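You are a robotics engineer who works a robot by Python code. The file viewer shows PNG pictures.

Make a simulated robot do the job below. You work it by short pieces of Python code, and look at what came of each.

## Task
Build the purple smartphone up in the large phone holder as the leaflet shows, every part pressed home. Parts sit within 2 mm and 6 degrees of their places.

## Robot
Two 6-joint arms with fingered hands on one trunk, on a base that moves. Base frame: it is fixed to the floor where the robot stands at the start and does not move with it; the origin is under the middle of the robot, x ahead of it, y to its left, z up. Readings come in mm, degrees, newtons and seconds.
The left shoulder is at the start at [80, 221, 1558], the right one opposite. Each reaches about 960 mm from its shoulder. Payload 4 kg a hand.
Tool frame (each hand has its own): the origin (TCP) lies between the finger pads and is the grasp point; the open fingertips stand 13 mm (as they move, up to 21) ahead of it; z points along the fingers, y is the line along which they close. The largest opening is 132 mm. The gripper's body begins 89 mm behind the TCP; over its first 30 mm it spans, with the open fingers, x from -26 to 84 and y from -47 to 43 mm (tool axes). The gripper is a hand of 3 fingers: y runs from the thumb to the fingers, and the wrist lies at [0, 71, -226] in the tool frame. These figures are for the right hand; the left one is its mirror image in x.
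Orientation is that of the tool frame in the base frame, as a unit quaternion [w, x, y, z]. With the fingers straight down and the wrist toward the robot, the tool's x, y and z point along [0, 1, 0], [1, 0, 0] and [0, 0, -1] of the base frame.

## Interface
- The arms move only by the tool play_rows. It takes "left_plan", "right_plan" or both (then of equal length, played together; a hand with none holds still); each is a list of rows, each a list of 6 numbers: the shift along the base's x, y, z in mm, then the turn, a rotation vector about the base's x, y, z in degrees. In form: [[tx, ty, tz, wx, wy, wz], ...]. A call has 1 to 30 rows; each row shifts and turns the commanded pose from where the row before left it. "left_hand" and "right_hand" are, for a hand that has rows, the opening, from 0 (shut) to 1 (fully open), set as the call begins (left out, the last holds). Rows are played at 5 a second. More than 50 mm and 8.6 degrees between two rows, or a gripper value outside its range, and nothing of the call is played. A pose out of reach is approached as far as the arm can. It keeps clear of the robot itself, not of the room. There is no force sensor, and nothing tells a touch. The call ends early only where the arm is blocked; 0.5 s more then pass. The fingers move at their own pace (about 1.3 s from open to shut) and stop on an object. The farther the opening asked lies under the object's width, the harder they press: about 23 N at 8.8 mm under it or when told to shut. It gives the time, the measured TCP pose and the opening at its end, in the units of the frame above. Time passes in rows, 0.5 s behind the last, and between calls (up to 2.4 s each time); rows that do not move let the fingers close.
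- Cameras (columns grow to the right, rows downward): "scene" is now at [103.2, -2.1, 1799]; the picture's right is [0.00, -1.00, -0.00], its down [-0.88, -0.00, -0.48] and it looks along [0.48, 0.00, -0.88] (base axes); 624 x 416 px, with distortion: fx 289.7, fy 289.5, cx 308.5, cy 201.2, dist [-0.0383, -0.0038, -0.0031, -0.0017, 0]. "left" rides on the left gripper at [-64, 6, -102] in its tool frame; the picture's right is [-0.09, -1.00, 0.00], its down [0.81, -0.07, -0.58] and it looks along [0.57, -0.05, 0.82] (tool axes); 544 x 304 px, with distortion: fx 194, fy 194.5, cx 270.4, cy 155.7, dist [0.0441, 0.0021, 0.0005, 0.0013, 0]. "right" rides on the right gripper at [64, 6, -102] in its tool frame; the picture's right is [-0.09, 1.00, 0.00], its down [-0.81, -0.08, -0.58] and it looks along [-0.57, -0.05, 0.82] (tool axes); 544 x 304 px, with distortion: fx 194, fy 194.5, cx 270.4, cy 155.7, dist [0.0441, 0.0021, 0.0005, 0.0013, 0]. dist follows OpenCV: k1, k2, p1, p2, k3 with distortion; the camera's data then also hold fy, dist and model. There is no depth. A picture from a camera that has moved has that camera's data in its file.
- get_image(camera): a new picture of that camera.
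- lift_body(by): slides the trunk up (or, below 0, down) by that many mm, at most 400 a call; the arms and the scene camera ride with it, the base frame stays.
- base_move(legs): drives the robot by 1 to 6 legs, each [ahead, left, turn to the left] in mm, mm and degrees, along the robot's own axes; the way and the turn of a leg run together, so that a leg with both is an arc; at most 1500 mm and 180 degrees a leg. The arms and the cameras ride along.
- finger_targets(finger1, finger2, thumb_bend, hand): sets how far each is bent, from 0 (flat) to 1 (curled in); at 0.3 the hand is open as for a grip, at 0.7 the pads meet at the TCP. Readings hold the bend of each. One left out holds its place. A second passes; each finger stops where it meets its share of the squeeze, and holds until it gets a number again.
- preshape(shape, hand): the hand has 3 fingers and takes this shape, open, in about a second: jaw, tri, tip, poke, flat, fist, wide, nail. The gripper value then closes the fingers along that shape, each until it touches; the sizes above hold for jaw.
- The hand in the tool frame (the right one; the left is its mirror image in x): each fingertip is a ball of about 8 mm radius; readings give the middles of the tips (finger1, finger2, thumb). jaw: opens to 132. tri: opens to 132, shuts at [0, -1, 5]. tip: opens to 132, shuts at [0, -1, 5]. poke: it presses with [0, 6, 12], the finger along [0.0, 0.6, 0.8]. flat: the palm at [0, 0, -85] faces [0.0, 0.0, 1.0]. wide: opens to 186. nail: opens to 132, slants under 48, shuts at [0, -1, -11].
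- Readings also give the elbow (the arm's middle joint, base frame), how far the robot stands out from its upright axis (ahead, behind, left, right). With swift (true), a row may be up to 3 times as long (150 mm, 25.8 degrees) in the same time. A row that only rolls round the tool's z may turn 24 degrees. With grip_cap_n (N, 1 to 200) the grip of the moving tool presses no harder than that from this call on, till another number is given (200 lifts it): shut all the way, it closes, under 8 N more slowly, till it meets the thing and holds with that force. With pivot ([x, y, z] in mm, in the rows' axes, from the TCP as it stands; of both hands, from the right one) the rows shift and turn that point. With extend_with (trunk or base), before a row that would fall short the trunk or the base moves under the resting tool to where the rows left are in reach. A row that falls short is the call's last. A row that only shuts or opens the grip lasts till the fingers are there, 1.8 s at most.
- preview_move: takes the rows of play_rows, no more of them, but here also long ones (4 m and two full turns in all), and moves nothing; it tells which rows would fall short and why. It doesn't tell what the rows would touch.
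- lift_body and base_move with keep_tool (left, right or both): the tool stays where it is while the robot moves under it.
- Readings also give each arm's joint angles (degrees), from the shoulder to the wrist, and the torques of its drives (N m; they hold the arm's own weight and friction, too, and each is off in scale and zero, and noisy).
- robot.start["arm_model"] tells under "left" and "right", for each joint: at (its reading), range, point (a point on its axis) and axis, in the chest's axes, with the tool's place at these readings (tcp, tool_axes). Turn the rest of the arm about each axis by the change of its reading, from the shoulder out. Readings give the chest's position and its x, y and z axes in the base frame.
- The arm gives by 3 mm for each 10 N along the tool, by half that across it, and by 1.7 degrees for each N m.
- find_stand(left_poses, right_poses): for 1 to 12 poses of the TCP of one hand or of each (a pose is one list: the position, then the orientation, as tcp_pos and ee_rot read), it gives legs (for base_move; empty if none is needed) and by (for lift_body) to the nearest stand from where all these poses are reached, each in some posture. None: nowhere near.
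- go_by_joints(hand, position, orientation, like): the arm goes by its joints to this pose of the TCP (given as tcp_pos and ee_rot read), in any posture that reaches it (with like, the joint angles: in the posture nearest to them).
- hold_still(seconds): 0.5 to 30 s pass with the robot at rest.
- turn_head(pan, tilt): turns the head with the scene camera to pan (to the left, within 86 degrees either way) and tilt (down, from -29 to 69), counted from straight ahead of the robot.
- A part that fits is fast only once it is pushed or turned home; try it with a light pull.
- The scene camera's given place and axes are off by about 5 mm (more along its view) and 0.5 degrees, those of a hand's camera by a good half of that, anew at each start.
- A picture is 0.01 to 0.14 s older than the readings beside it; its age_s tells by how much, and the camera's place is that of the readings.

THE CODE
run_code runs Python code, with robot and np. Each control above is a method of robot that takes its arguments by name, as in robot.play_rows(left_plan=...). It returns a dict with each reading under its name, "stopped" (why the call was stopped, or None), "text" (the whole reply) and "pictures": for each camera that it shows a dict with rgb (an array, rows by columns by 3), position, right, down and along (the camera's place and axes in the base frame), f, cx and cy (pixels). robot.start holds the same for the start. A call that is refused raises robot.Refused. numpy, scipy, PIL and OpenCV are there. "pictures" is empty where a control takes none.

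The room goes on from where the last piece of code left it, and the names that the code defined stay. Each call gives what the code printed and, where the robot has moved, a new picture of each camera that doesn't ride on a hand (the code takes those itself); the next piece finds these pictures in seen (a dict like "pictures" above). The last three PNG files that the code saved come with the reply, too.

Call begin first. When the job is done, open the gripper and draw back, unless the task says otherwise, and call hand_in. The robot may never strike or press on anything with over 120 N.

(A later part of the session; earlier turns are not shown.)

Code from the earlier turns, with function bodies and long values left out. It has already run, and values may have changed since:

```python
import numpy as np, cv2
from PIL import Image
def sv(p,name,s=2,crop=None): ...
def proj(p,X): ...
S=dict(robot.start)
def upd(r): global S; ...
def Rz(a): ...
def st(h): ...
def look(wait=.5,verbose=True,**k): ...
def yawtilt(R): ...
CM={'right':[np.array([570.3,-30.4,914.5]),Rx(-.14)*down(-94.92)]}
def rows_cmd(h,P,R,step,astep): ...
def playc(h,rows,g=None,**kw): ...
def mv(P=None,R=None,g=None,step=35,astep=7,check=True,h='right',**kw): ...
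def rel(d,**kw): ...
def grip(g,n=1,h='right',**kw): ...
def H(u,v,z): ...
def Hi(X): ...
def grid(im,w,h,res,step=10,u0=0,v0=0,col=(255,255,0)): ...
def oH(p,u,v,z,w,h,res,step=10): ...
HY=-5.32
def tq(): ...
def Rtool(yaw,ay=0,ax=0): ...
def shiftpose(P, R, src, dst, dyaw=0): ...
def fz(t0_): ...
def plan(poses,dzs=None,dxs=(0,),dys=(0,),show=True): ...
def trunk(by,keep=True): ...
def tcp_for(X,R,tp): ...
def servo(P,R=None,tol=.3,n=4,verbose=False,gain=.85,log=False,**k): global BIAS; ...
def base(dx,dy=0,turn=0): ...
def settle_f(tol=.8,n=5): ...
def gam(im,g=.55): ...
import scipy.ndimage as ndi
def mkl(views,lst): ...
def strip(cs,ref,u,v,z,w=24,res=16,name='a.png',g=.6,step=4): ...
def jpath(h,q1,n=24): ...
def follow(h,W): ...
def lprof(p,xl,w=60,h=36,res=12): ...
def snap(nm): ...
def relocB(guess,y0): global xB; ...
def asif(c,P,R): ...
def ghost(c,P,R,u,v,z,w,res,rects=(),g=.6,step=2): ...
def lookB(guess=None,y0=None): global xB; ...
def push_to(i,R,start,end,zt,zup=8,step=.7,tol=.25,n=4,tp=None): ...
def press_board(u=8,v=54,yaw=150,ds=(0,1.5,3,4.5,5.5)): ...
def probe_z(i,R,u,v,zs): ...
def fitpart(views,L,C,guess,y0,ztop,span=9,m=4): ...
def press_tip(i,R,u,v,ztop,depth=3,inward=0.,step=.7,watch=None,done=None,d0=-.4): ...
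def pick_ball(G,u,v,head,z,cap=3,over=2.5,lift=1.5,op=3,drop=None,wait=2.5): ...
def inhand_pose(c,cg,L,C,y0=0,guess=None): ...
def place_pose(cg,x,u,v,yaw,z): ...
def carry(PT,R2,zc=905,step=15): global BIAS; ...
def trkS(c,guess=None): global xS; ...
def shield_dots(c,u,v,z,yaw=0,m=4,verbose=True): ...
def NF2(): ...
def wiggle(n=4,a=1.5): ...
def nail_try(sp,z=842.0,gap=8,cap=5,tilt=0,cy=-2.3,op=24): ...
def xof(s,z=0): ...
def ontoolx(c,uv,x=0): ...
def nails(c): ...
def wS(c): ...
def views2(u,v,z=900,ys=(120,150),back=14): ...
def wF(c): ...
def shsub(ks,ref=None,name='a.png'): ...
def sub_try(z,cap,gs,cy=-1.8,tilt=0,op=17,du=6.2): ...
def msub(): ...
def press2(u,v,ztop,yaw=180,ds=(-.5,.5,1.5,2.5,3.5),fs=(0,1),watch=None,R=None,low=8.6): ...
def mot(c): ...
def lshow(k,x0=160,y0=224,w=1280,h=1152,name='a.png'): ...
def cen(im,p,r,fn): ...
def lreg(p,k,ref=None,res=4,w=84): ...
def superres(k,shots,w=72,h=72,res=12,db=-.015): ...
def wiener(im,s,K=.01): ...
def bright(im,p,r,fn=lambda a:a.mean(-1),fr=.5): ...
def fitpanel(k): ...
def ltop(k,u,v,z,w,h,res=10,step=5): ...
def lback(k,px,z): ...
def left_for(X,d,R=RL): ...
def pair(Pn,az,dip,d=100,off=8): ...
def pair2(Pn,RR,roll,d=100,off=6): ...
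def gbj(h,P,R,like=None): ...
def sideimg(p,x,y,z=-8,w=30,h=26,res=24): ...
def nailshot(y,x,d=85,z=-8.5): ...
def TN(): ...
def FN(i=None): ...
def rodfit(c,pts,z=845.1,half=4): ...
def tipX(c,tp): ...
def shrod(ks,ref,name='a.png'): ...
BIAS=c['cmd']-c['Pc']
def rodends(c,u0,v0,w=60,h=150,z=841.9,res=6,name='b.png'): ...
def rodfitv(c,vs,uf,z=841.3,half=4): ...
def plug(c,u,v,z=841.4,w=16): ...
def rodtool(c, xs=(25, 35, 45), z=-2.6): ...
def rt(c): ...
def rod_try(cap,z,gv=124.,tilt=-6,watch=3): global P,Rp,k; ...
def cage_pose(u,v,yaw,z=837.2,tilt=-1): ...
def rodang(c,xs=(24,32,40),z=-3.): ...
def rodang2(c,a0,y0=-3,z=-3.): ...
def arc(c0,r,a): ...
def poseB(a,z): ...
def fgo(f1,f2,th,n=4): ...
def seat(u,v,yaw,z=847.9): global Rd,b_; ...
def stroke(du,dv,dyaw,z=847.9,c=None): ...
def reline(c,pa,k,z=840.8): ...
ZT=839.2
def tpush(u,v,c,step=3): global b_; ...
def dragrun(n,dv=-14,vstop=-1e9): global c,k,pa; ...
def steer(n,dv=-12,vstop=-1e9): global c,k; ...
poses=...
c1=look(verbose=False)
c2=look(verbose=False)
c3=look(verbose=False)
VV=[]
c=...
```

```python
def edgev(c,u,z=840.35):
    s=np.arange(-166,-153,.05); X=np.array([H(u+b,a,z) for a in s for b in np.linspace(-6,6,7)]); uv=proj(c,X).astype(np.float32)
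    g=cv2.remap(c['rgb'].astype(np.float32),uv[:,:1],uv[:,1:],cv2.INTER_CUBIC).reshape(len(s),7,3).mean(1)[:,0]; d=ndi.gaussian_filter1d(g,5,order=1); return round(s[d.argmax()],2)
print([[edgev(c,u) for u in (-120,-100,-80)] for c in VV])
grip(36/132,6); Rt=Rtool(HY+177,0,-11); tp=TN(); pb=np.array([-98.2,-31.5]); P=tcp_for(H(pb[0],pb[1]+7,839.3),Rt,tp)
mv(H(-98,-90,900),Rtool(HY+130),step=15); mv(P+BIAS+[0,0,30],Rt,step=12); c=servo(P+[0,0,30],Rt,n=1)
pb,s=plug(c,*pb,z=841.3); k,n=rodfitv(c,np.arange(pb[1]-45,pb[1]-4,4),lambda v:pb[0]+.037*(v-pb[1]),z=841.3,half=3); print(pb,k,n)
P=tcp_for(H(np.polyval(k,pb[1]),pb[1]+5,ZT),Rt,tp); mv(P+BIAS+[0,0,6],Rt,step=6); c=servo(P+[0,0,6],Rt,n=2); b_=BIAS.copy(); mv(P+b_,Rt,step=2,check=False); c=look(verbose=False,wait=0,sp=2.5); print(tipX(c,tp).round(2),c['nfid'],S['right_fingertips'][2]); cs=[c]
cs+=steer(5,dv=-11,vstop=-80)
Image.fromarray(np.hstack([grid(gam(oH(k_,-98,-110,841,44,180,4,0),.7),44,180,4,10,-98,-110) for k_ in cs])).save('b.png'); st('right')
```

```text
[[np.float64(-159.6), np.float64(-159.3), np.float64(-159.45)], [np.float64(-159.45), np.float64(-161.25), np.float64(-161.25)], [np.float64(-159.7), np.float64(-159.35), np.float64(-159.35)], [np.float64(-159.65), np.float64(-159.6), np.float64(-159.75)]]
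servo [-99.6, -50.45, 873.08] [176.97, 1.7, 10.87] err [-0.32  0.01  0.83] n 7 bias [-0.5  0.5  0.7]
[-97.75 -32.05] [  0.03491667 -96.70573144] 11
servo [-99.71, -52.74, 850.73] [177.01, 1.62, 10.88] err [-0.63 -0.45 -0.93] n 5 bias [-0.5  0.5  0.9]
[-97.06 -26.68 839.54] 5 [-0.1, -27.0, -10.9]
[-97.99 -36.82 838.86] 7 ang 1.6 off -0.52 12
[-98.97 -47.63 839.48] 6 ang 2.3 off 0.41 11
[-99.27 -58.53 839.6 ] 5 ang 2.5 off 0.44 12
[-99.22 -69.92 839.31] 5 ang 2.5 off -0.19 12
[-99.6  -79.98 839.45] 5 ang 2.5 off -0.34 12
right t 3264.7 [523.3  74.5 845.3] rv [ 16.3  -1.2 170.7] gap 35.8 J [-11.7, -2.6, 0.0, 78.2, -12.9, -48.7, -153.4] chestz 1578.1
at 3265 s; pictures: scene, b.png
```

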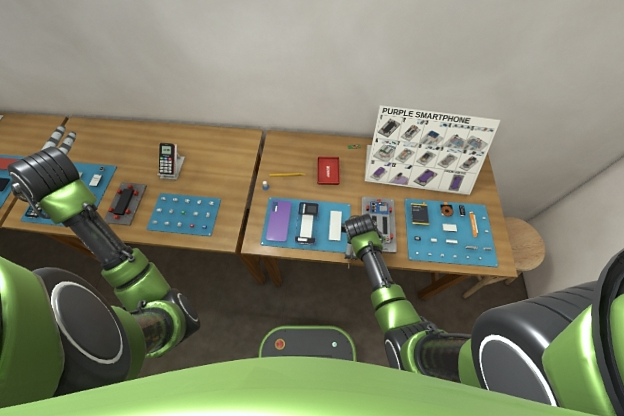

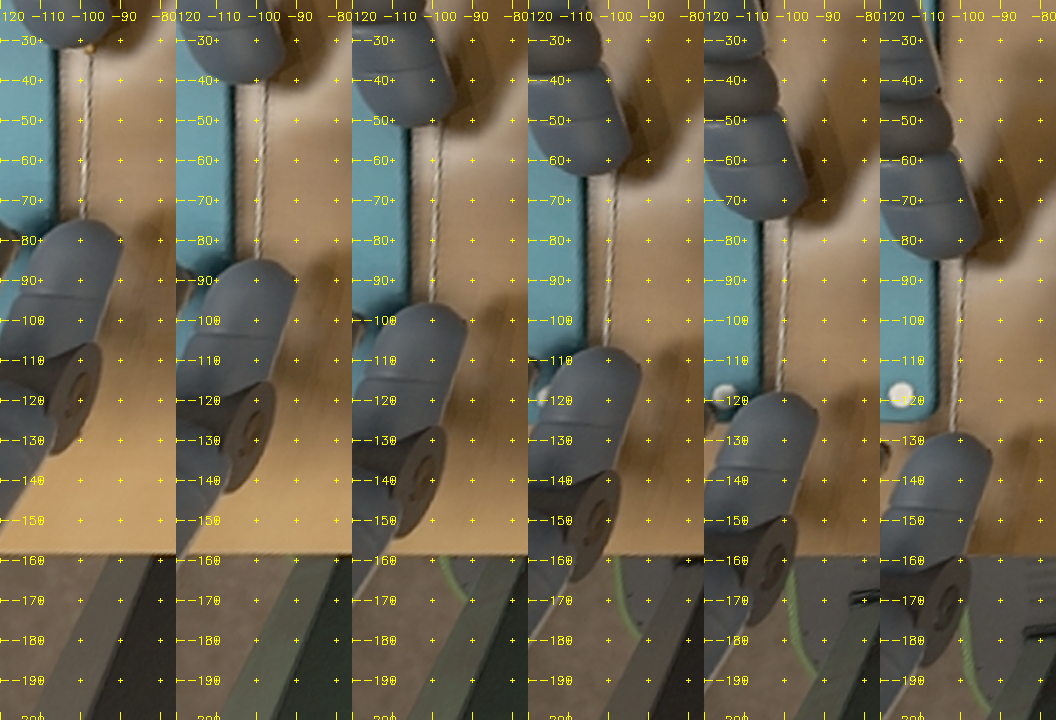

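```python
for v in (-89,-97.6):
    c=tpush(-99.5,v,c,1.5); print(tipX(c,tp).round(2),c['nfid'])
rel(H(.5,3,0)-H(0,0,0),step=1.5,check=False); rel([0,0,45],step=6)
mv(H(-102,-150,892),Rtool(HY+130),step=12); mv(H(-104,-178,880),Rtool(HY+87.5),step=10); c=look(); st('right')
pa,s1=plug(c,-104.3,-195.3,z=841.3,w=10); pb,s2=plug(c,-100,-99.5,z=841.3,w=8); print(pa,s1,pb,s2,edgev(c,-85),edgev(c,-120))
k,n=rodfitv(c,np.arange(-190,-104,4),lambda v:-100+.044*(v+99.5),z=841.3,half=2.5); print(k,n)
sv(c,'a.png',2); Image.fromarray(grid(gam(oH(c,-102,-150,841.2,60,120,8,0),.7),60,120,8,10,-102,-150)).save('b.png')
```

```text
[-99.65 -87.83 839.34] 6
[-99.37 -97.54 839.69] 4
loc {'rBL': 0.01, 'lBR': 0.14, 'frS1': 0.04, 'frS2': 0.08, 'subC': 0.06} {'stripLL': (8, 0.08), 'stripLR': (7, 0.01), 'stripLB': (3, -0.05), 'stripRL': (4, -0.02), 'stripRR': (2, 0.01), 'stripRB': (3, -0.19), 'frisL': (9, 0.07), 'frisR': (10, 0.15), 'frisB': (9, -0.05), 'matLR': (8, -0.05), 'sBLT': (2, -0.3), 'sBR': (2, -0.11)} d [ 0.49  0.94  0.03 -0.02 -0.02  0.04] sig [0.16 0.15 0.21 0.05 0.08 0.06]
right t 3275.5 [452.4  84.2 879. ] rv [-0.3  0.1 82.2] gap 36.9 J [-26.0, -5.2, 0.0, 85.3, -33.5, -102.7, -57.0] chestz 1578.7
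[-105.75 -195.55] 53.1 [-100.35  -99.85] 35.4 -159.5 -159.55
[  0.05788105 -94.3024536 ] 22
at 3276 s; pictures: scene, a.png, b.png
```

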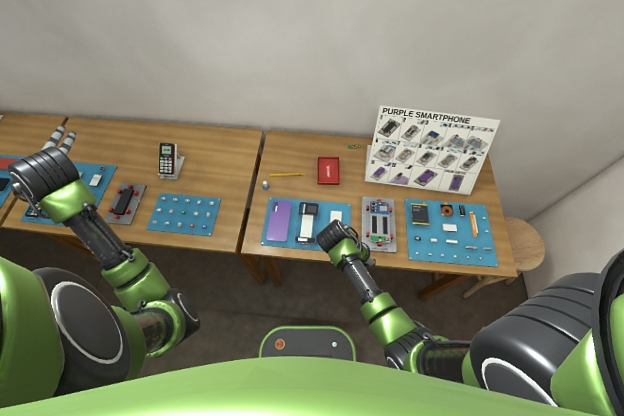

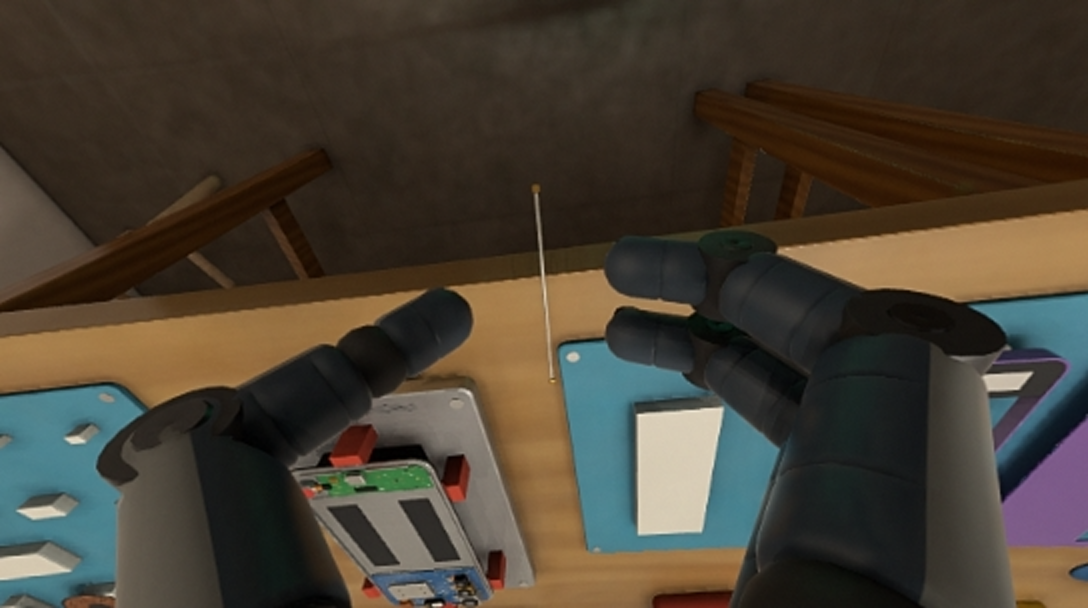

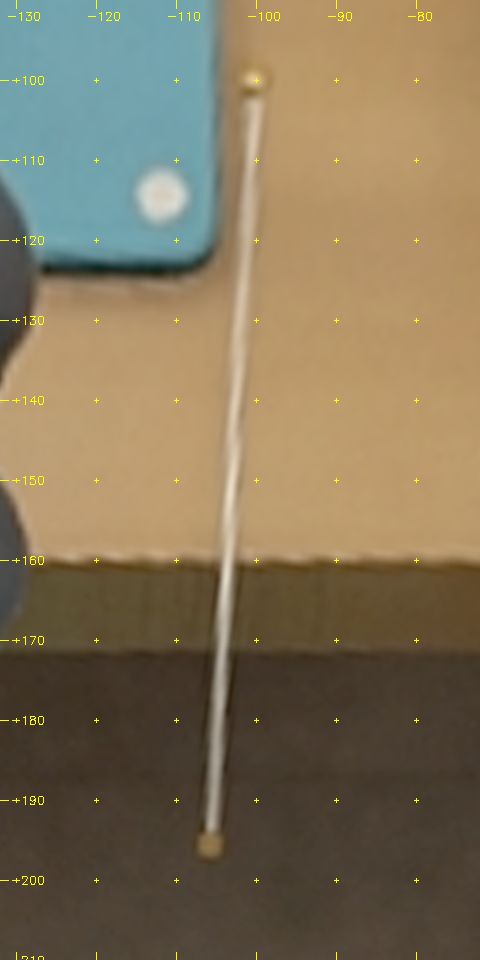

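```python
kq=k.copy(); paq=pa.copy(); GV=-178.; ryq=-np.degrees(np.arctan(kq[0])); Rg=Rtool(HY+90+ryq); Pg=tcp_for(H(np.polyval(kq,GV),GV,836.6),Rg,[0,-.5,0])
UT=-31.6
PT,R2=shiftpose(Pg,Rg,H(np.polyval(kq,paq[1]),paq[1],0),H(UT,-63.35,0),-ryq); PT[2]=867.1; print(Hi(Pg),Hi(PT),yawtilt(R2)-[HY,0,0])
grip(14/132,2,grip_cap_n=200)
mv(H(-95,-130,886),step=20); mv(np.r_[PT[:2],886]+BIAS,R2,step=20); servo(np.r_[PT[:2],886],R2,n=1); mv(PT+BIAS+[0,0,6],R2,step=4); c0=servo(PT+[0,0,6],R2,n=3,tol=.2)
bT=CM['right'][0]-c0['Pc']; RT=CM['right'][1]*c0['Rcor'].inv()*R2; print(bT,yawtilt(RT)-[HY,0,0]); st('right'); sv(c0,'a.png',2)
Image.fromarray(grid(gam(oH(c0,-25,-15,868,50,130,8,0),.7),50,130,8,10,-25,-15)).save('b.png')
```

```text
[-105.10444442 -177.97110783  836.6       ] [-32.1        -45.77062644 867.1       ] [90.  0.  0.]
servo [-32.15, -45.37, 885.32] [89.99, 0.04, 0.09] err [-0.4  -0.02  0.68] n 21 bias [-0.9  0.2  1.4]
servo [-31.85, -45.62, 872.76] [89.98, 0.02, -0.27] err [-0.13  0.26  0.34] n 19 bias [-0.4  0.4  0.9]
[-0.41787552  0.43420223  1.00965602] [90.05616196 -0.16029301 -0.02804592]
right t 3286.0 [577.1   1.5 873.9] rv [-0.4 -0.4 84.7] gap 13.5 J [-8.3, 9.8, 0.0, 67.0, -38.7, -88.0, -70.8] chestz 1577.5
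at 3286 s; pictures: scene, a.png, b.png
```

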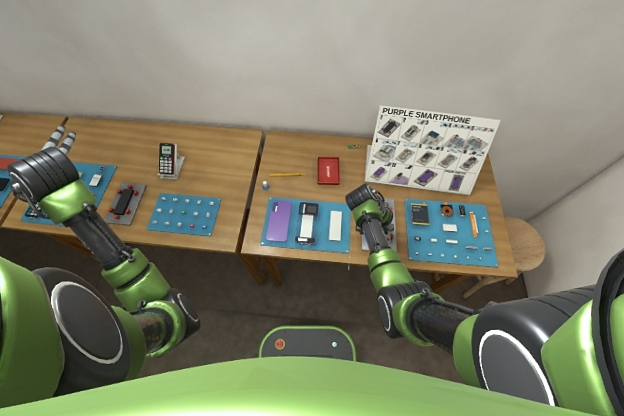

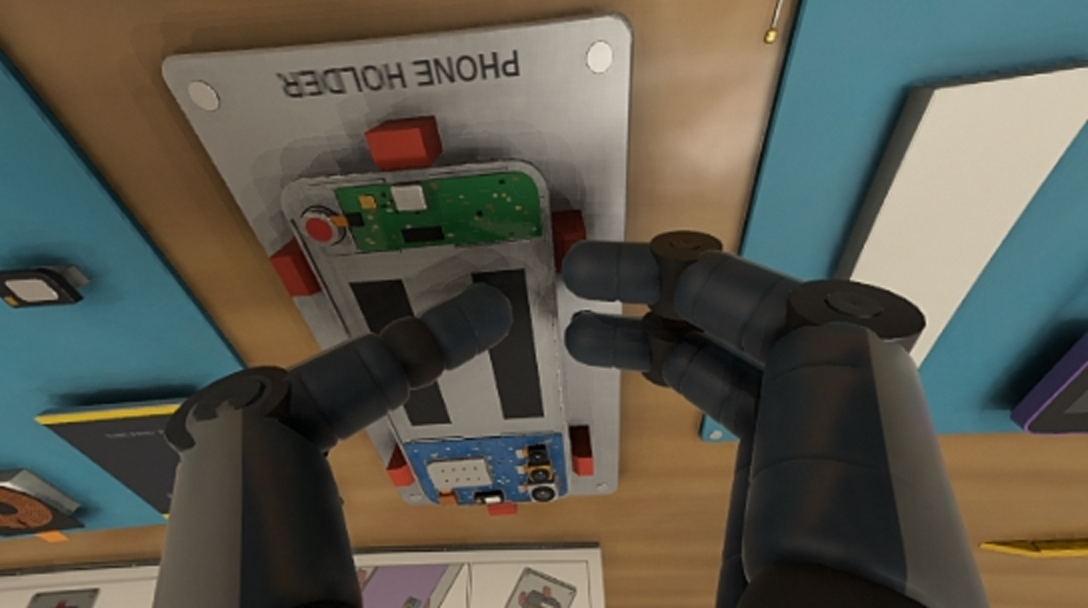

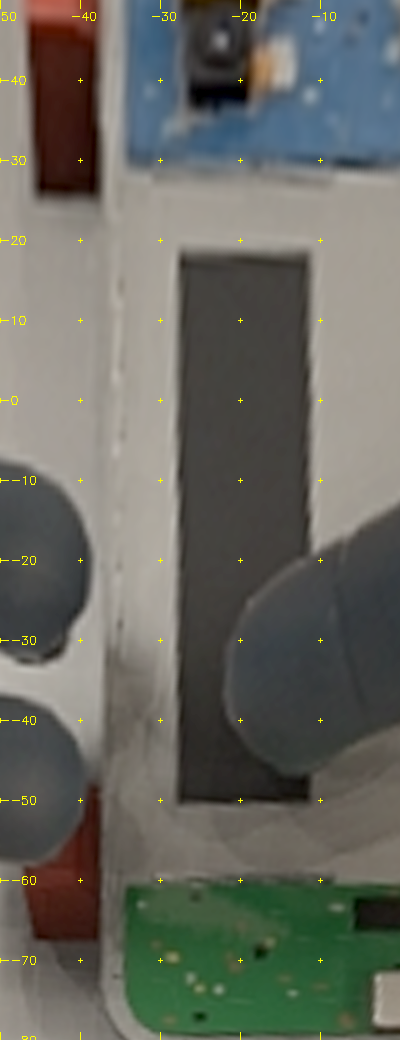

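```python
def tplane(c,x0,y0,z,w,h,res=10):
    xs=x0+(np.arange(int(w*res))+.5)/res-w/2; ys=y0+(np.arange(int(h*res))+.5)/res-h/2
    XX,YY=np.meshgrid(xs,ys,indexing='ij'); X=c['Pc']+c['Rcor'].apply(np.stack([XX,YY,np.full_like(XX,z)],-1).reshape(-1,3)); uv=proj(c,X).astype(np.float32).reshape(len(xs),len(ys),2)
    return cv2.remap(c['rgb'],uv[...,0],uv[...,1],cv2.INTER_CUBIC),xs,ys
def tplug(c,x0,y0,z=-4.5,w=7,h=9):
    im,xs,ys=tplane(c,x0,y0,z,w+8,h+8); im=im.astype(float); g=im[...,0]+im[...,1]-2*im[...,2]; d=ndi.gaussian_filter(g,7)-ndi.gaussian_filter(g,22); d=d[40:-40,40:-40]; i,j=np.unravel_index(d.argmax(),d.shape)
    return np.array([xs[i+40],ys[j+40]]).round(2),round(d.max(),1)
def trod(c,xs=(-42,-50,-58,-66,-73),z=-4.5,y0=-.5,h=12):
    out=[]
    for x in xs:
        im,_,ys=tplane(c,x,y0,z,5,h); g=im.astype(float).mean(0)[:,2]; d=ndi.gaussian_filter1d(g,4)-ndi.gaussian_filter1d(g,14); out.append((round(float(ys[d.argmax()]),2),int(d.max())))
    return out
mv(np.r_[PT[:2],886]+bT,step=6); mv(H(-95,-130,886),step=20); mv(Pg+BIAS+[0,0,30],Rg,step=15); servo(Pg+[0,0,30],Rg,n=1)
mv(Pg+BIAS+[0,0,10],Rg,step=5); c=servo(Pg+[0,0,10],Rg,n=2); print(tplug(c,17.5,-.5,z=5.5),trod(c,z=5.5,xs=(22-50,-42,-58,-73)),S['right_fingertips'])
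t0_=tq(); mv(Pg+BIAS+[0,0,3],Rg,step=2,check=False); servo(Pg+[0,0,3],Rg,n=1); mv(Pg+BIAS,Rg,step=1.5,check=False); ca=servo(Pg,Rg,n=2,tol=.25)
print(round(fz(t0_),1),tplug(ca,17.5,-.5),tplug(ca,-78.3,-.5),trod(ca),S['right_fingertips'],Hi(ca['tcp']).round(1))
sv(ca,'a.png',2); Image.fromarray(gam(cv2.resize(ca['rgb'][100:250,200:340],None,fx=6,fy=6,interpolation=cv2.INTER_CUBIC),.6)).save('b.png')
```

```text
servo [-105.64, -177.82, 866.69] [86.76, 0.02, 0.18] err [-0.2  -0.52 -0.09] n 8 bias [-0.7 -0.6  1.3]
servo [-105.3, -177.98, 846.64] [86.76, -0.01, 0.12] err [-0.   -0.2  -0.04] n 7 bias [-0.8 -0.3  0.8]
(array([17.55, -0.55]), np.float64(50.4)) [(-0.55, 36), (-0.45, 27), (-0.75, 34), (-0.45, 31)] [[12.1, 15.4, -10.7], [-12.6, 14.2, -11.3], [-0.1, -15.5, -11.8]]
servo [-105.09, -177.64, 839.24] [86.78, 0.08, 0.02] err [-0.33  0.04  0.36] n 5 bias [-1.4 -0.2  1.3]
servo [-105.36, -177.89, 836.55] [86.83, 0.02, -0.01] err [-0.11 -0.24  0.05] n 4 bias [-1.6 -0.6  1.4]
1.0 (array([17.75, -0.75]), np.float64(60.9)) (array([-78.55,   1.75]), np.float64(30.1)) [(-0.75, 29), (-0.85, 29), (-0.95, 35), (-0.85, 40), (-0.85, 31)] [[12.1, 15.4, -10.7], [-12.6, 14.2, -11.3], [-0.1, -15.5, -11.8]] [-106.5 -178.3  836.2]
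at 3299 s; pictures: scene, a.png, b.png
```

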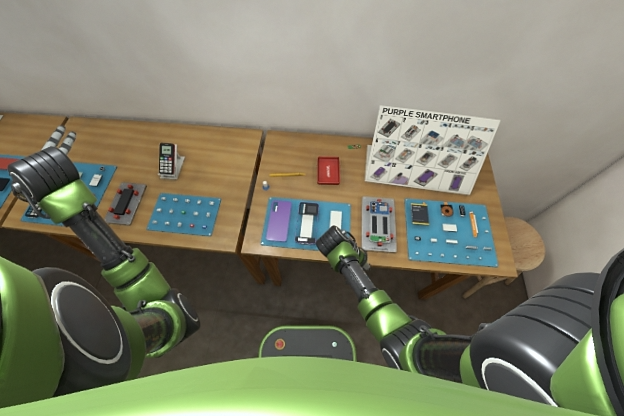

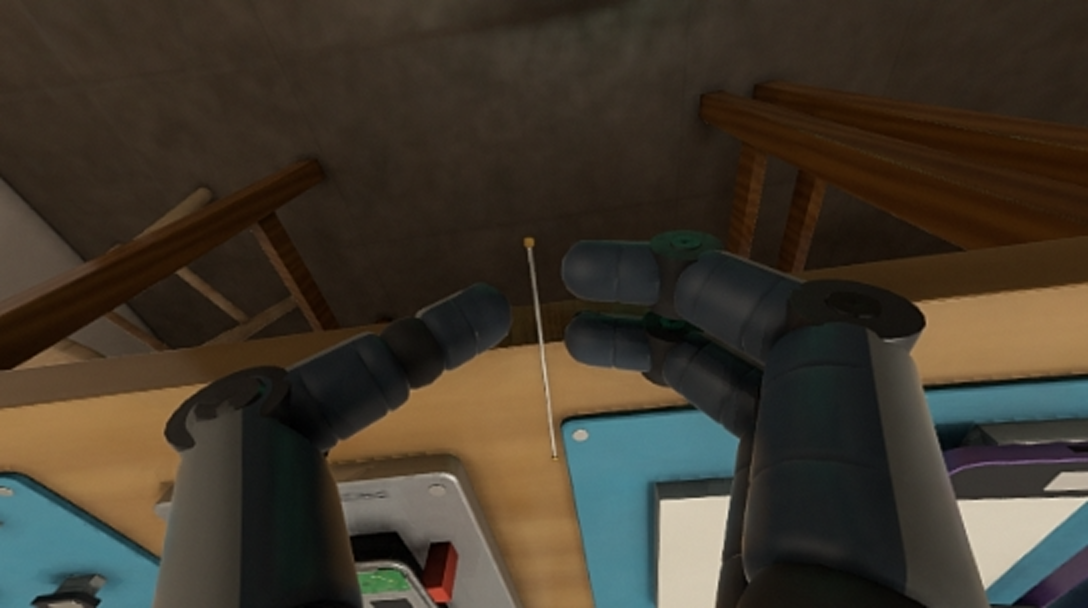

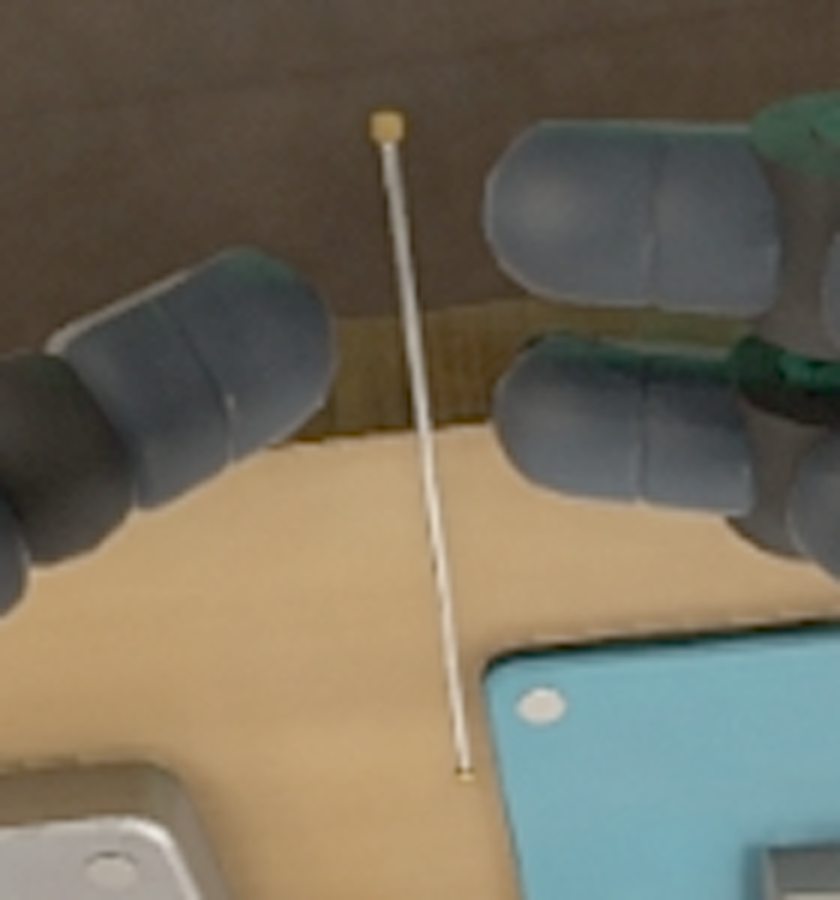

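```python
grip(5/132,3,grip_cap_n=3); upd(robot.hold_still(seconds=1)); k1=look(verbose=False,wait=0); print('5',S['right_fingertips'],tplug(k1,17.5,-.5),trod(k1))
grip(0,3,grip_cap_n=6); upd(robot.hold_still(seconds=1.5)); cb=look(verbose=False,wait=0); t_=S['time']; p0,s0=tplug(cb,17.5,-.5); print('shut',S['right_fingertips'],p0,s0,trod(cb),Hi(cb['Pc']).round(2))
rel([0,0,6],step=2,check=False); k2=look(verbose=False,wait=0); p1,s1=tplug(k2,18.5,-.5,w=9); r1=trod(k2); print('lift',S['right_fingertips'],p1,s1,r1,Hi(k2['Pc']).round(2)); cs=[ca,cb,k2]
held=abs(p1[0]-p0[0])<1.0 and s1>20
if held:
    playc('right',rows_cmd('right',CM['right'][0]+H(0,20,14)-H(0,0,0),None,8,7)); k3=look(verbose=False,wait=0); p2,s2=tplug(k3,17.5,-.5,w=9); r2=trod(k3); cs.append(k3); print('in',p2,s2,r2,tplug(k3,-78.3,r2[-1][0],w=16,h=3),round(S['time']-t_,1))
    held=abs(p2[0]-p0[0])<1.2 and s2>15
print(held)
if held:
    A=np.array([[x,y] for x,(y,s) in zip((-42,-50,-58,-66,-73),r2) if s>12]+[list(p2)]*2); kk=np.polyfit(A[:,0],A[:,1],1); aH=np.degrees(np.arctan(kk[0])); print('in-hand',kk,aH)
    aH=float(np.clip(aH,-8,8)); R3=Rtool(HY+90+aH); PT=tcp_for(H(UT,-63.35,0),R3,[p2[0]-.2,np.polyval(kk,p2[0]),0]); PT[2]=867.1
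    mv(H(-95,-130,886),step=18,check=False); mv(np.r_[PT[:2],881]+bT,Rz(aH)*RT,step=18,check=False); k4=look(verbose=False,wait=0); cs.append(k4)
    print('over',Hi(k4['Pc']).round(2),Hi(PT).round(2),tplug(k4,17.5,p2[1],w=9),round(S['time']-t_,1))
    mv(PT+bT+[0,0,3],step=4,check=False); k5=look(verbose=False,wait=0); cs.append(k5); print('low',Hi(k5['Pc']).round(2),(yawtilt(k5['Rcor'])-[HY,0,0]).round(2),tplug(k5,17.5,p2[1],w=9),round(S['time']-t_,1))
    e=PT-k5['Pc']; mv(CM['right'][0]+[e[0]*.8,e[1]*.8,max(e[2],-3.6)],step=2,check=False); k6=look(verbose=False,wait=0); cs.append(k6); print('down',Hi(k6['Pc']).round(2),tplug(k6,17.5,p2[1],w=9),round(S['time']-t_,1))
Image.fromarray(np.hstack([gam(cv2.resize(c['rgb'][100:250,240:300],None,fx=3.5,fy=3.5,interpolation=cv2.INTER_CUBIC),.7) for c in cs])).save('b.png')
Image.fromarray(grid(gam(oH(cs[-1],-30,-15,871.5,40,130,8,0),.9),40,130,8,5,-30,-15)).save('a.png')
```

```text
5 [[11.8, 11.1, -10.9], [-12.6, 11.3, -11.0], [-0.6, -10.5, -11.6]] (array([17.75, -0.85]), np.float64(49.3)) [(-0.75, 32), (-0.95, 32), (-0.95, 38), (-0.85, 40), (-0.85, 31)]
shut [[11.7, 4.3, -11.9], [-12.4, 3.9, -12.1], [0.4, -5.4, -14.3]] [17.95 -1.15] 30.1 [(0.95, 39), (1.25, 33), (1.25, 20), (1.45, 18), (1.75, 27)] [-105.33 -177.8   836.4 ]
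lift [[11.7, 4.3, -11.9], [-12.4, 3.9, -12.1], [0.4, -5.4, -14.3]] [20.55  0.05] 26.6 [(2.25, 25), (2.25, 21), (5.45, 24), (5.45, 27), (5.45, 23)] [-104.86 -178.23  843.04]
False
at 3306 s; pictures: scene, b.png, a.png
```

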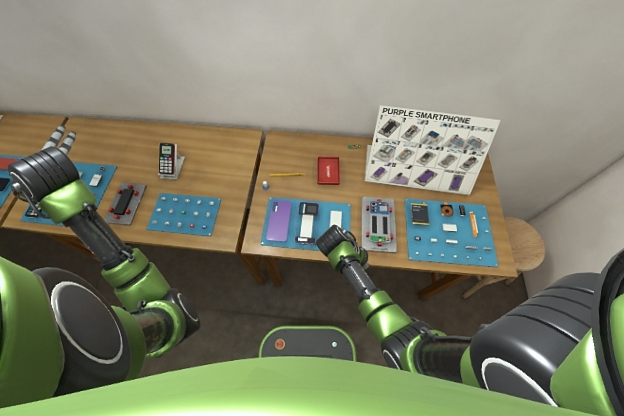

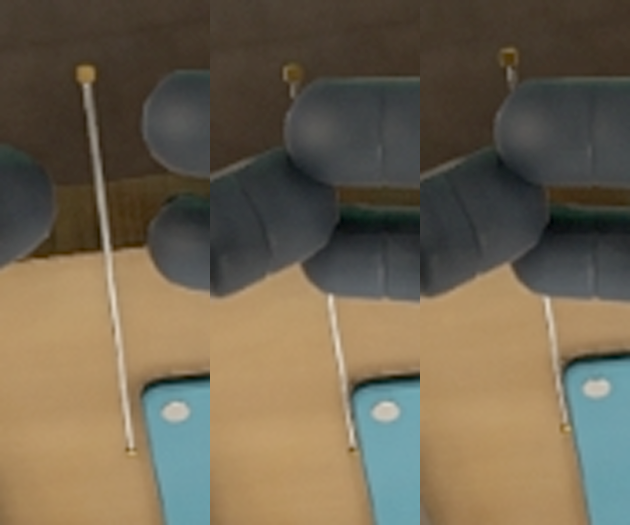

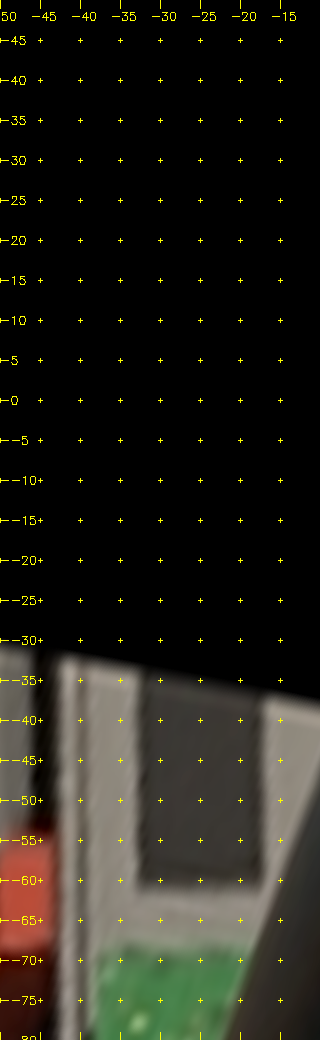

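```python
rel([0,0,30],step=5,check=False); grip(30/132,4,grip_cap_n=200); upd(robot.preshape(shape='jaw',hand='right')); grip(14/132,8,grip_cap_n=200); settle_f(); print(S['right_fingertips'])
c=look(); pa,s1=plug(c,-105.3,-195.5,z=841.3,w=10); pb,s2=plug(c,-102.5,-99.7,z=841.3,w=7); print(pa,s1,pb,s2)
k,n=rodfitv(c,np.arange(-190,-128,3),lambda v:pa[0]+.03*(v-pa[1]),z=841.3,half=2.5); print(k,n,np.degrees(np.arctan(k[0])))
sv(c,'a.png',2); Image.fromarray(grid(gam(oH(c,-102,-150,841.2,60,120,8,0),.7),60,120,8,10,-102,-150)).save('b.png')
```

```text
[[11.6, 13.4, 5.3], [-12.0, 15.0, 4.6], [0.0, -15.3, 3.8]]
loc {'hBL': 0.49, 'rBL': 0.05, 'lBR': 0.15, 'mid1': 0.12, 'frS2': 0.15} {'stripLL': (9, 0.0), 'stripLR': (7, 0.03), 'stripLB': (3, 0.04), 'frisR': (10, -0.27), 'frisB': (5, -0.1), 'plateR': (1, -0.02), 'matLR': (9, 0.01), 'sBLT': (2, -0.4)} d [-0.21 -0.05 -0.03  0.07  0.07  0.09] sig [0.13 0.15 0.18 0.04 0.09 0.05]
[-105.35 -195.65] 41.8 [-103.05  -99.25] 25.2
[   0.02015152 -101.40943218] 21 1.1544405194542913
at 3315 s; pictures: scene, a.png, b.png
```

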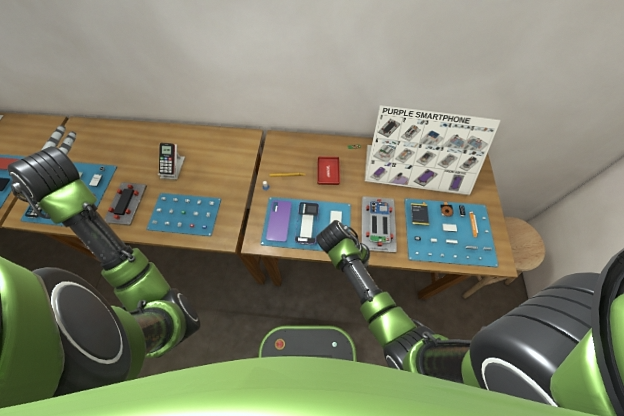

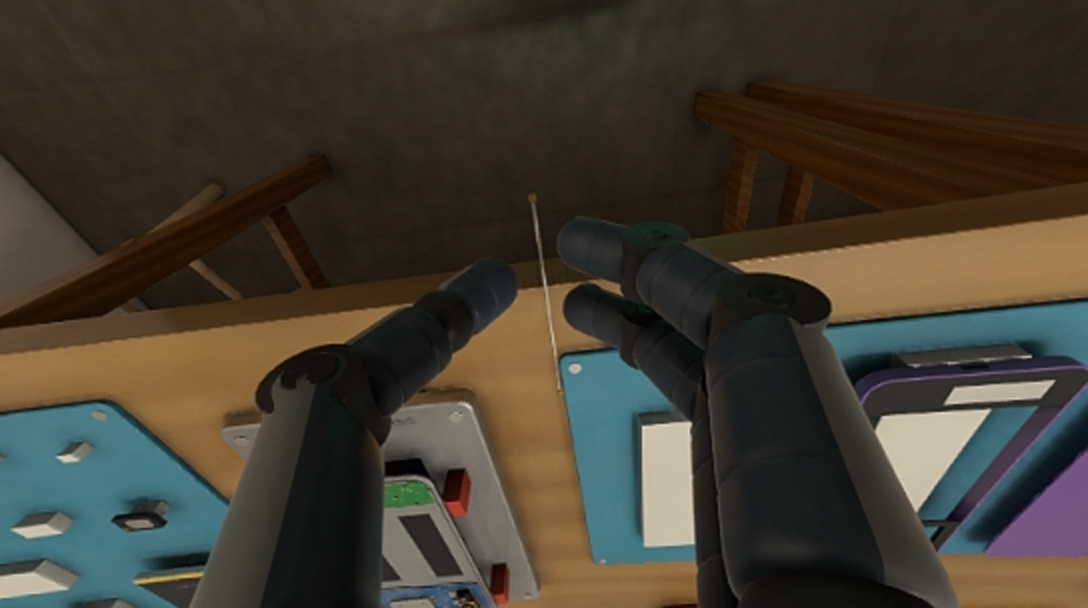

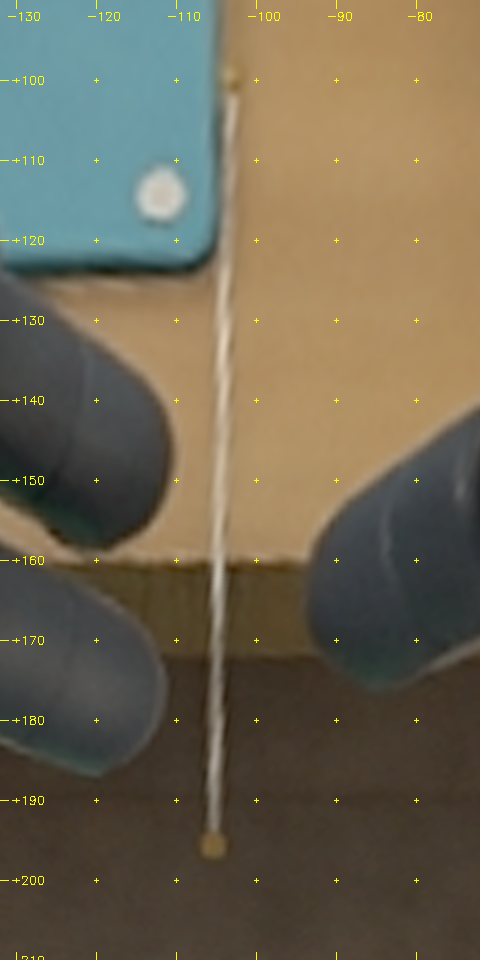

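```python
kq=k.copy(); GV=-181.; Rg=Rtool(HY+87.2); Pg=tcp_for(H(np.polyval(kq,GV),GV,844.9),Rg,[0,.8,0]); ZR=3.6
mv(Pg+BIAS+[0,0,22],Rg,step=8); servo(Pg+[0,0,22],Rg,n=1); mv(Pg+BIAS+[0,0,12],Rg,step=4); c=servo(Pg+[0,0,12],Rg,n=2); t0_=tq()
mv(Pg+BIAS+[0,0,3],Rg,step=2,check=False); servo(Pg+[0,0,3],Rg,n=1); mv(Pg+BIAS,Rg,step=1.5,check=False); ca=servo(Pg,Rg,n=2,tol=.25)
print(round(fz(t0_),1),tplug(ca,14.7,.5,z=ZR),trod(ca,z=ZR,y0=2,h=6,xs=(-30,-38,-46,-54)),S['right_fingertips'],Hi(ca['tcp']).round(1))
sv(ca,'a.png',2); Image.fromarray(gam(cv2.resize(ca['rgb'][100:250,200:340],None,fx=6,fy=6,interpolation=cv2.INTER_CUBIC),.6)).save('b.png')
```

```text
servo [-104.13, -181.47, 867.26] [87.26, -0.02, -0.19] err [ 0.44  0.09 -0.36] n 7 bias [-1.   0.2  0.8]
servo [-104.49, -180.35, 856.77] [87.32, -0.06, 0.35] err [-0.7  -0.16  0.13] n 7 bias [-1.2  0.   0.8]
servo [-104.13, -181.15, 848.08] [87.3, -0.11, -0.14] err [ 0.12  0.12 -0.18] n 5 bias [-1.1  0.1  0.7]
servo [-104.68, -181.06, 844.98] [87.19, 0.02, -0.05] err [-0.01 -0.42 -0.08] n 6 bias [-1.   0.   0.6]
-1.7 (array([14.95,  0.15]), np.float64(57.0)) [(1.25, 29), (1.55, 42), (1.85, 34), (1.85, 30)] [[11.6, 13.4, 5.3], [-12.0, 15.0, 4.6], [0.0, -15.3, 3.8]] [-105.3 -180.8  844.1]
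at 3326 s; pictures: scene, a.png, b.png
```

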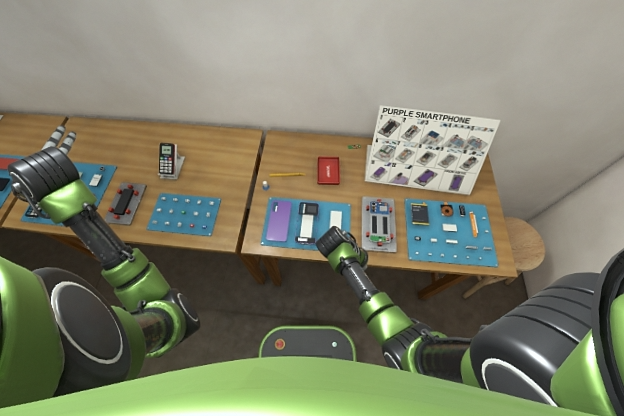

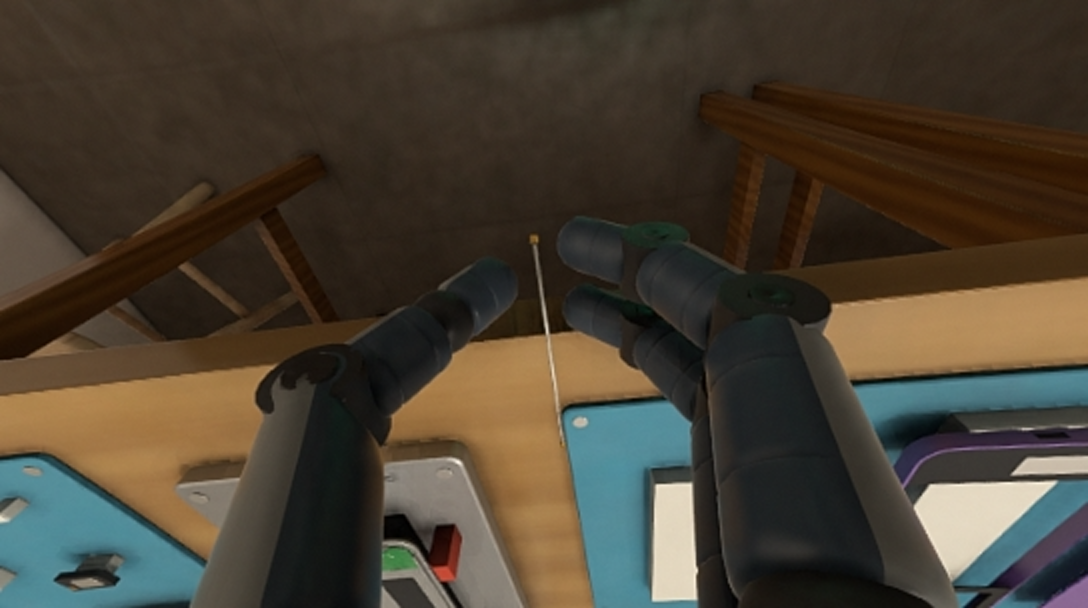

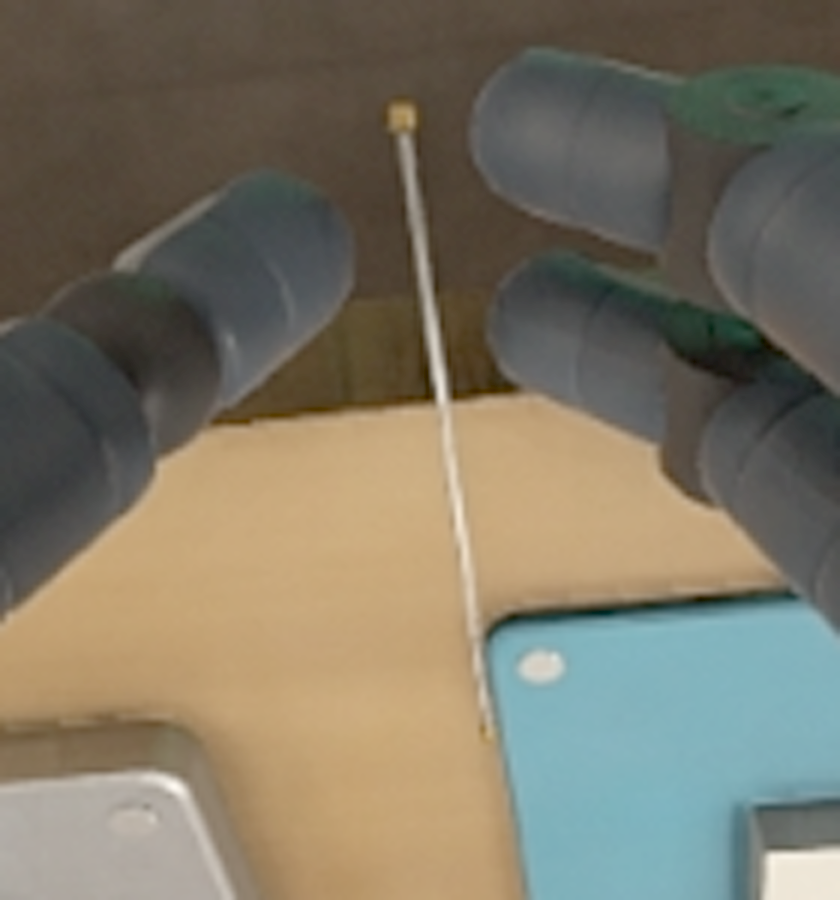

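```python
XS=(-36,-44,-52,-60,-68,-76)
grip(5/132,3,grip_cap_n=2); upd(robot.hold_still(seconds=1)); k1=look(verbose=False,wait=0); print('5',S['right_fingertips'],tplug(k1,15,.3,z=ZR))
grip(0,3,grip_cap_n=2); upd(robot.hold_still(seconds=.8)); cb=look(verbose=False,wait=0); t_=S['time']; p0,s0=tplug(cb,15,.3,z=ZR); print('shut',S['right_fingertips'],S['right_finger_gap'],p0,s0,trod(cb,z=ZR,xs=XS,y0=0,h=8),Hi(cb['Pc']).round(2))
rel([0,0,7],step=2.4,check=False); k2=look(verbose=False,wait=0); p1,s1=tplug(k2,16,.3,z=ZR,w=9); r1=trod(k2,z=ZR,xs=XS,y0=0,h=8); print('lift',S['right_fingertips'],S['right_finger_gap'],p1,s1,r1,Hi(k2['Pc']).round(2)); cs=[ca,cb,k2]
held=abs(p1[0]-p0[0])<1.2 and s1>15
if held:
    playc('right',rows_cmd('right',CM['right'][0]+H(0,0,9)-H(0,0,0),None,5,7)+rows_cmd('right',CM['right'][0]+H(18,32,4)-H(0,0,0),None,10,7)); k3=look(verbose=False,wait=0); p2,s2=tplug(k3,15,.3,z=ZR,w=9); r2=trod(k3,z=ZR,xs=XS,y0=0,h=16); cs.append(k3)
    f2,sf=tplug(k3,-81,r2[-1][0],z=ZR,w=26,h=3); print('in',S['right_fingertips'],p2,s2,r2,f2,sf,round(S['time']-t_,1))
    held=abs(p2[0]-p0[0])<1.5 and s2>12 and r2[1][1]>10
print(held)
Image.fromarray(np.hstack([gam(cv2.resize(c['rgb'][100:250,240:300],None,fx=4.5,fy=4.5,interpolation=cv2.INTER_CUBIC),.7) for c in cs])).save('b.png'); sv(cs[-1],'a.png',2)
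```

```text
5 [[12.2, 11.1, 5.3], [-11.3, 10.4, 5.7], [-0.3, -10.6, 4.4]] (array([14.95,  0.15]), np.float64(51.0))
shut [[12.6, 8.4, 5.3], [-12.0, 8.5, 5.2], [-0.3, -7.2, 4.5]] 0.0 [15.25 -0.15] 48.3 [(1.55, 39), (1.75, 36), (1.95, 28), (1.95, 31), (2.15, 16), (2.65, 17)] [-104.69 -180.98  844.93]
lift [[12.6, 8.4, 5.3], [-12.0, 8.5, 5.2], [-0.3, -7.2, 4.5]] 0.0 [15.25 -0.15] 40.1 [(1.55, 40), (1.85, 36), (1.95, 41), (2.15, 42), (2.45, 44), (2.75, 30)] [-104.85 -181.17  851.68]
in [[12.6, 8.4, 5.3], [-12.0, 8.5, 5.2], [-0.3, -7.2, 4.5]] [15.25 -0.05] 46.2 [(1.65, 43), (1.85, 37), (2.05, 34), (2.25, 44), (2.55, 41), (2.85, 31)] [-81.35   3.3 ] 14.0 2.7
True
at 3333 s; pictures: scene, b.png, a.png
```

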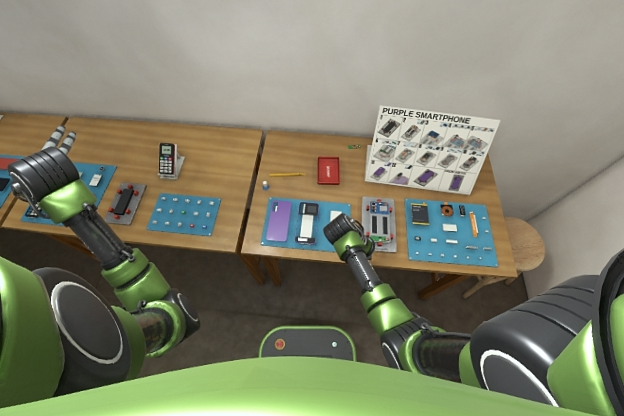

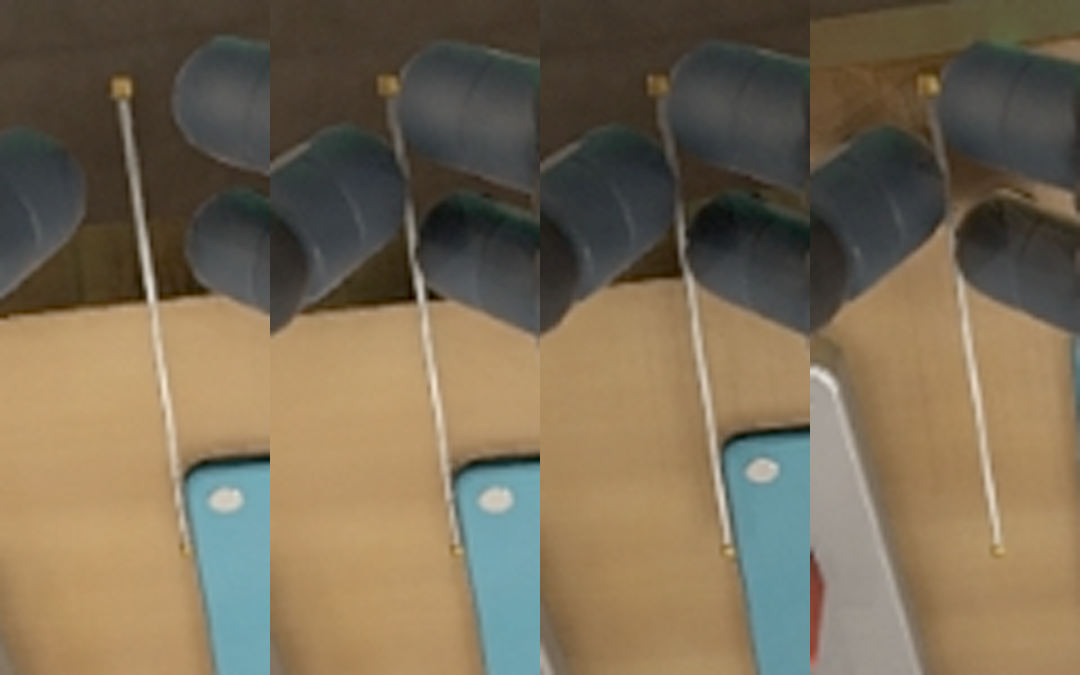

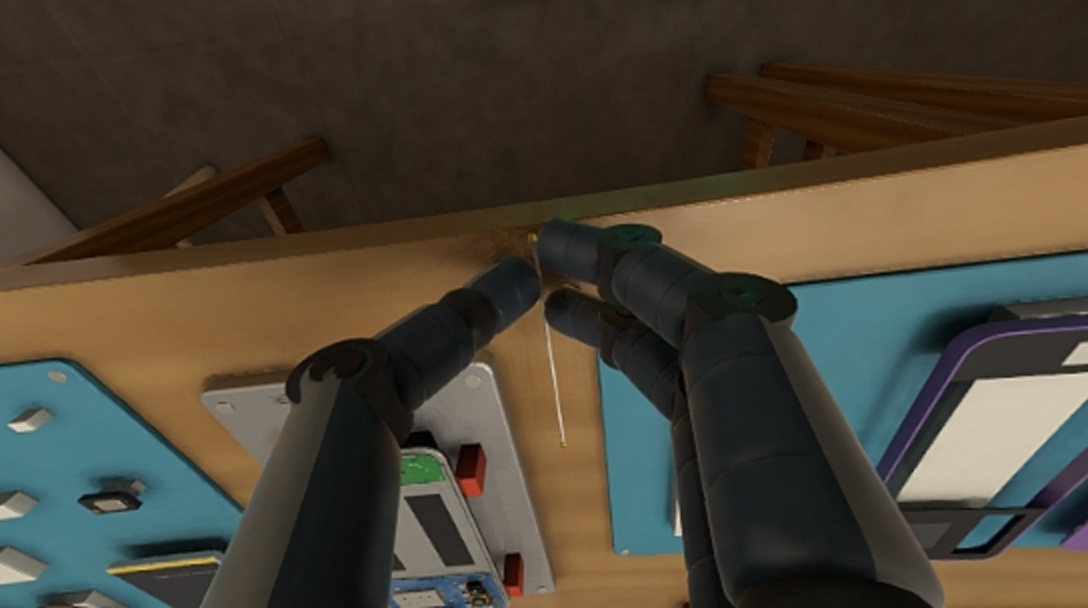

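```python
aH=-1.8; UT=-32.1; R3=Rtool(HY+90+aH); PT=tcp_for(H(UT,-63.35,0),R3,[15.45,-.07,0]); PT[2]=882.3
playc('right',rows_cmd('right',CM['right'][0]+[0,0,30],None,12,7)); mv(np.r_[PT[:2],893]+bT,Rz(aH)*RT,step=20,check=False); k4=look(verbose=False,wait=0); cs=[k4]
p,s=tplug(k4,15,0,z=ZR,w=9); print('over',Hi(k4['Pc']).round(2),Hi(PT).round(2),p,s,tplug(k4,-81,3,z=ZR,w=10,h=5),round(S['time']-t_,1))
ok=abs(p[0]-15.25)<1.2 and s>12
if ok:
    mv(PT+bT+[0,0,2.5],step=4,check=False); k5=servo(PT+[0,0,2.5],R3,n=1,tol=.2)
    e=PT-k5['Pc']; mv(CM['right'][0]+[e[0]*.7,e[1]*.7,max(e[2],-3)],step=2,check=False); k6=servo(PT,R3,n=1,tol=.3); cs.append(k6)
    p,s=tplug(k6,15,0,z=ZR,w=9); f,sf=tplug(k6,-81,3,z=ZR,w=10,h=6); print('down',p,s,f,sf,tipX(k6,[*p,ZR]).round(2),tipX(k6,[*f,ZR]).round(2),round(S['time']-t_,1),S['right_fingertips'])
    if abs(p[0]-15.25)<1 and abs(p[1])<1 and abs(f[1]-3.1)<1.5:
        grip(7/132,4,grip_cap_n=2); k7=look(verbose=False,wait=.5); cs.append(k7); print(S['right_fingertips'])
Image.fromarray(np.hstack([grid(gam(oH(c,-30,-15,868.8,40,130,8,0),.9),40,130,8,5,-30,-15) for c in cs])).save('b.png'); sv(cs[-1],'a.png',2)
```

```text
over [-32.39 -47.88 892.66] [-31.68 -47.91 882.3 ] [15.45 -0.05] 44.3 (array([-81.05,   2.75]), np.float64(46.3)) 5.4
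servo [-32.05, -47.74, 884.44] [88.27, -0.08, -0.17] err [-0.2  -0.34  0.36] n 21 bias [-0.8 -0.1  1.5]
servo [-32.22, -48.03, 882.32] [88.28, -0.12, 0.36] err [ 0.08 -0.54 -0.02] n 21 bias [-0.9 -0.4  1.1]
down [15.45 -0.15] 46.3 [-80.75   2.95] 60.2 [-32.52 -63.5  878.81] [-32.73  32.74 878.23] 9.8 [[12.6, 8.4, 5.3], [-12.0, 8.5, 5.2], [-0.3, -7.2, 4.5]]
[[11.4, 10.6, 4.9], [-11.2, 11.3, 5.3], [-0.3, -11.5, 4.3]]
at 3342 s; pictures: scene, b.png, a.png
```

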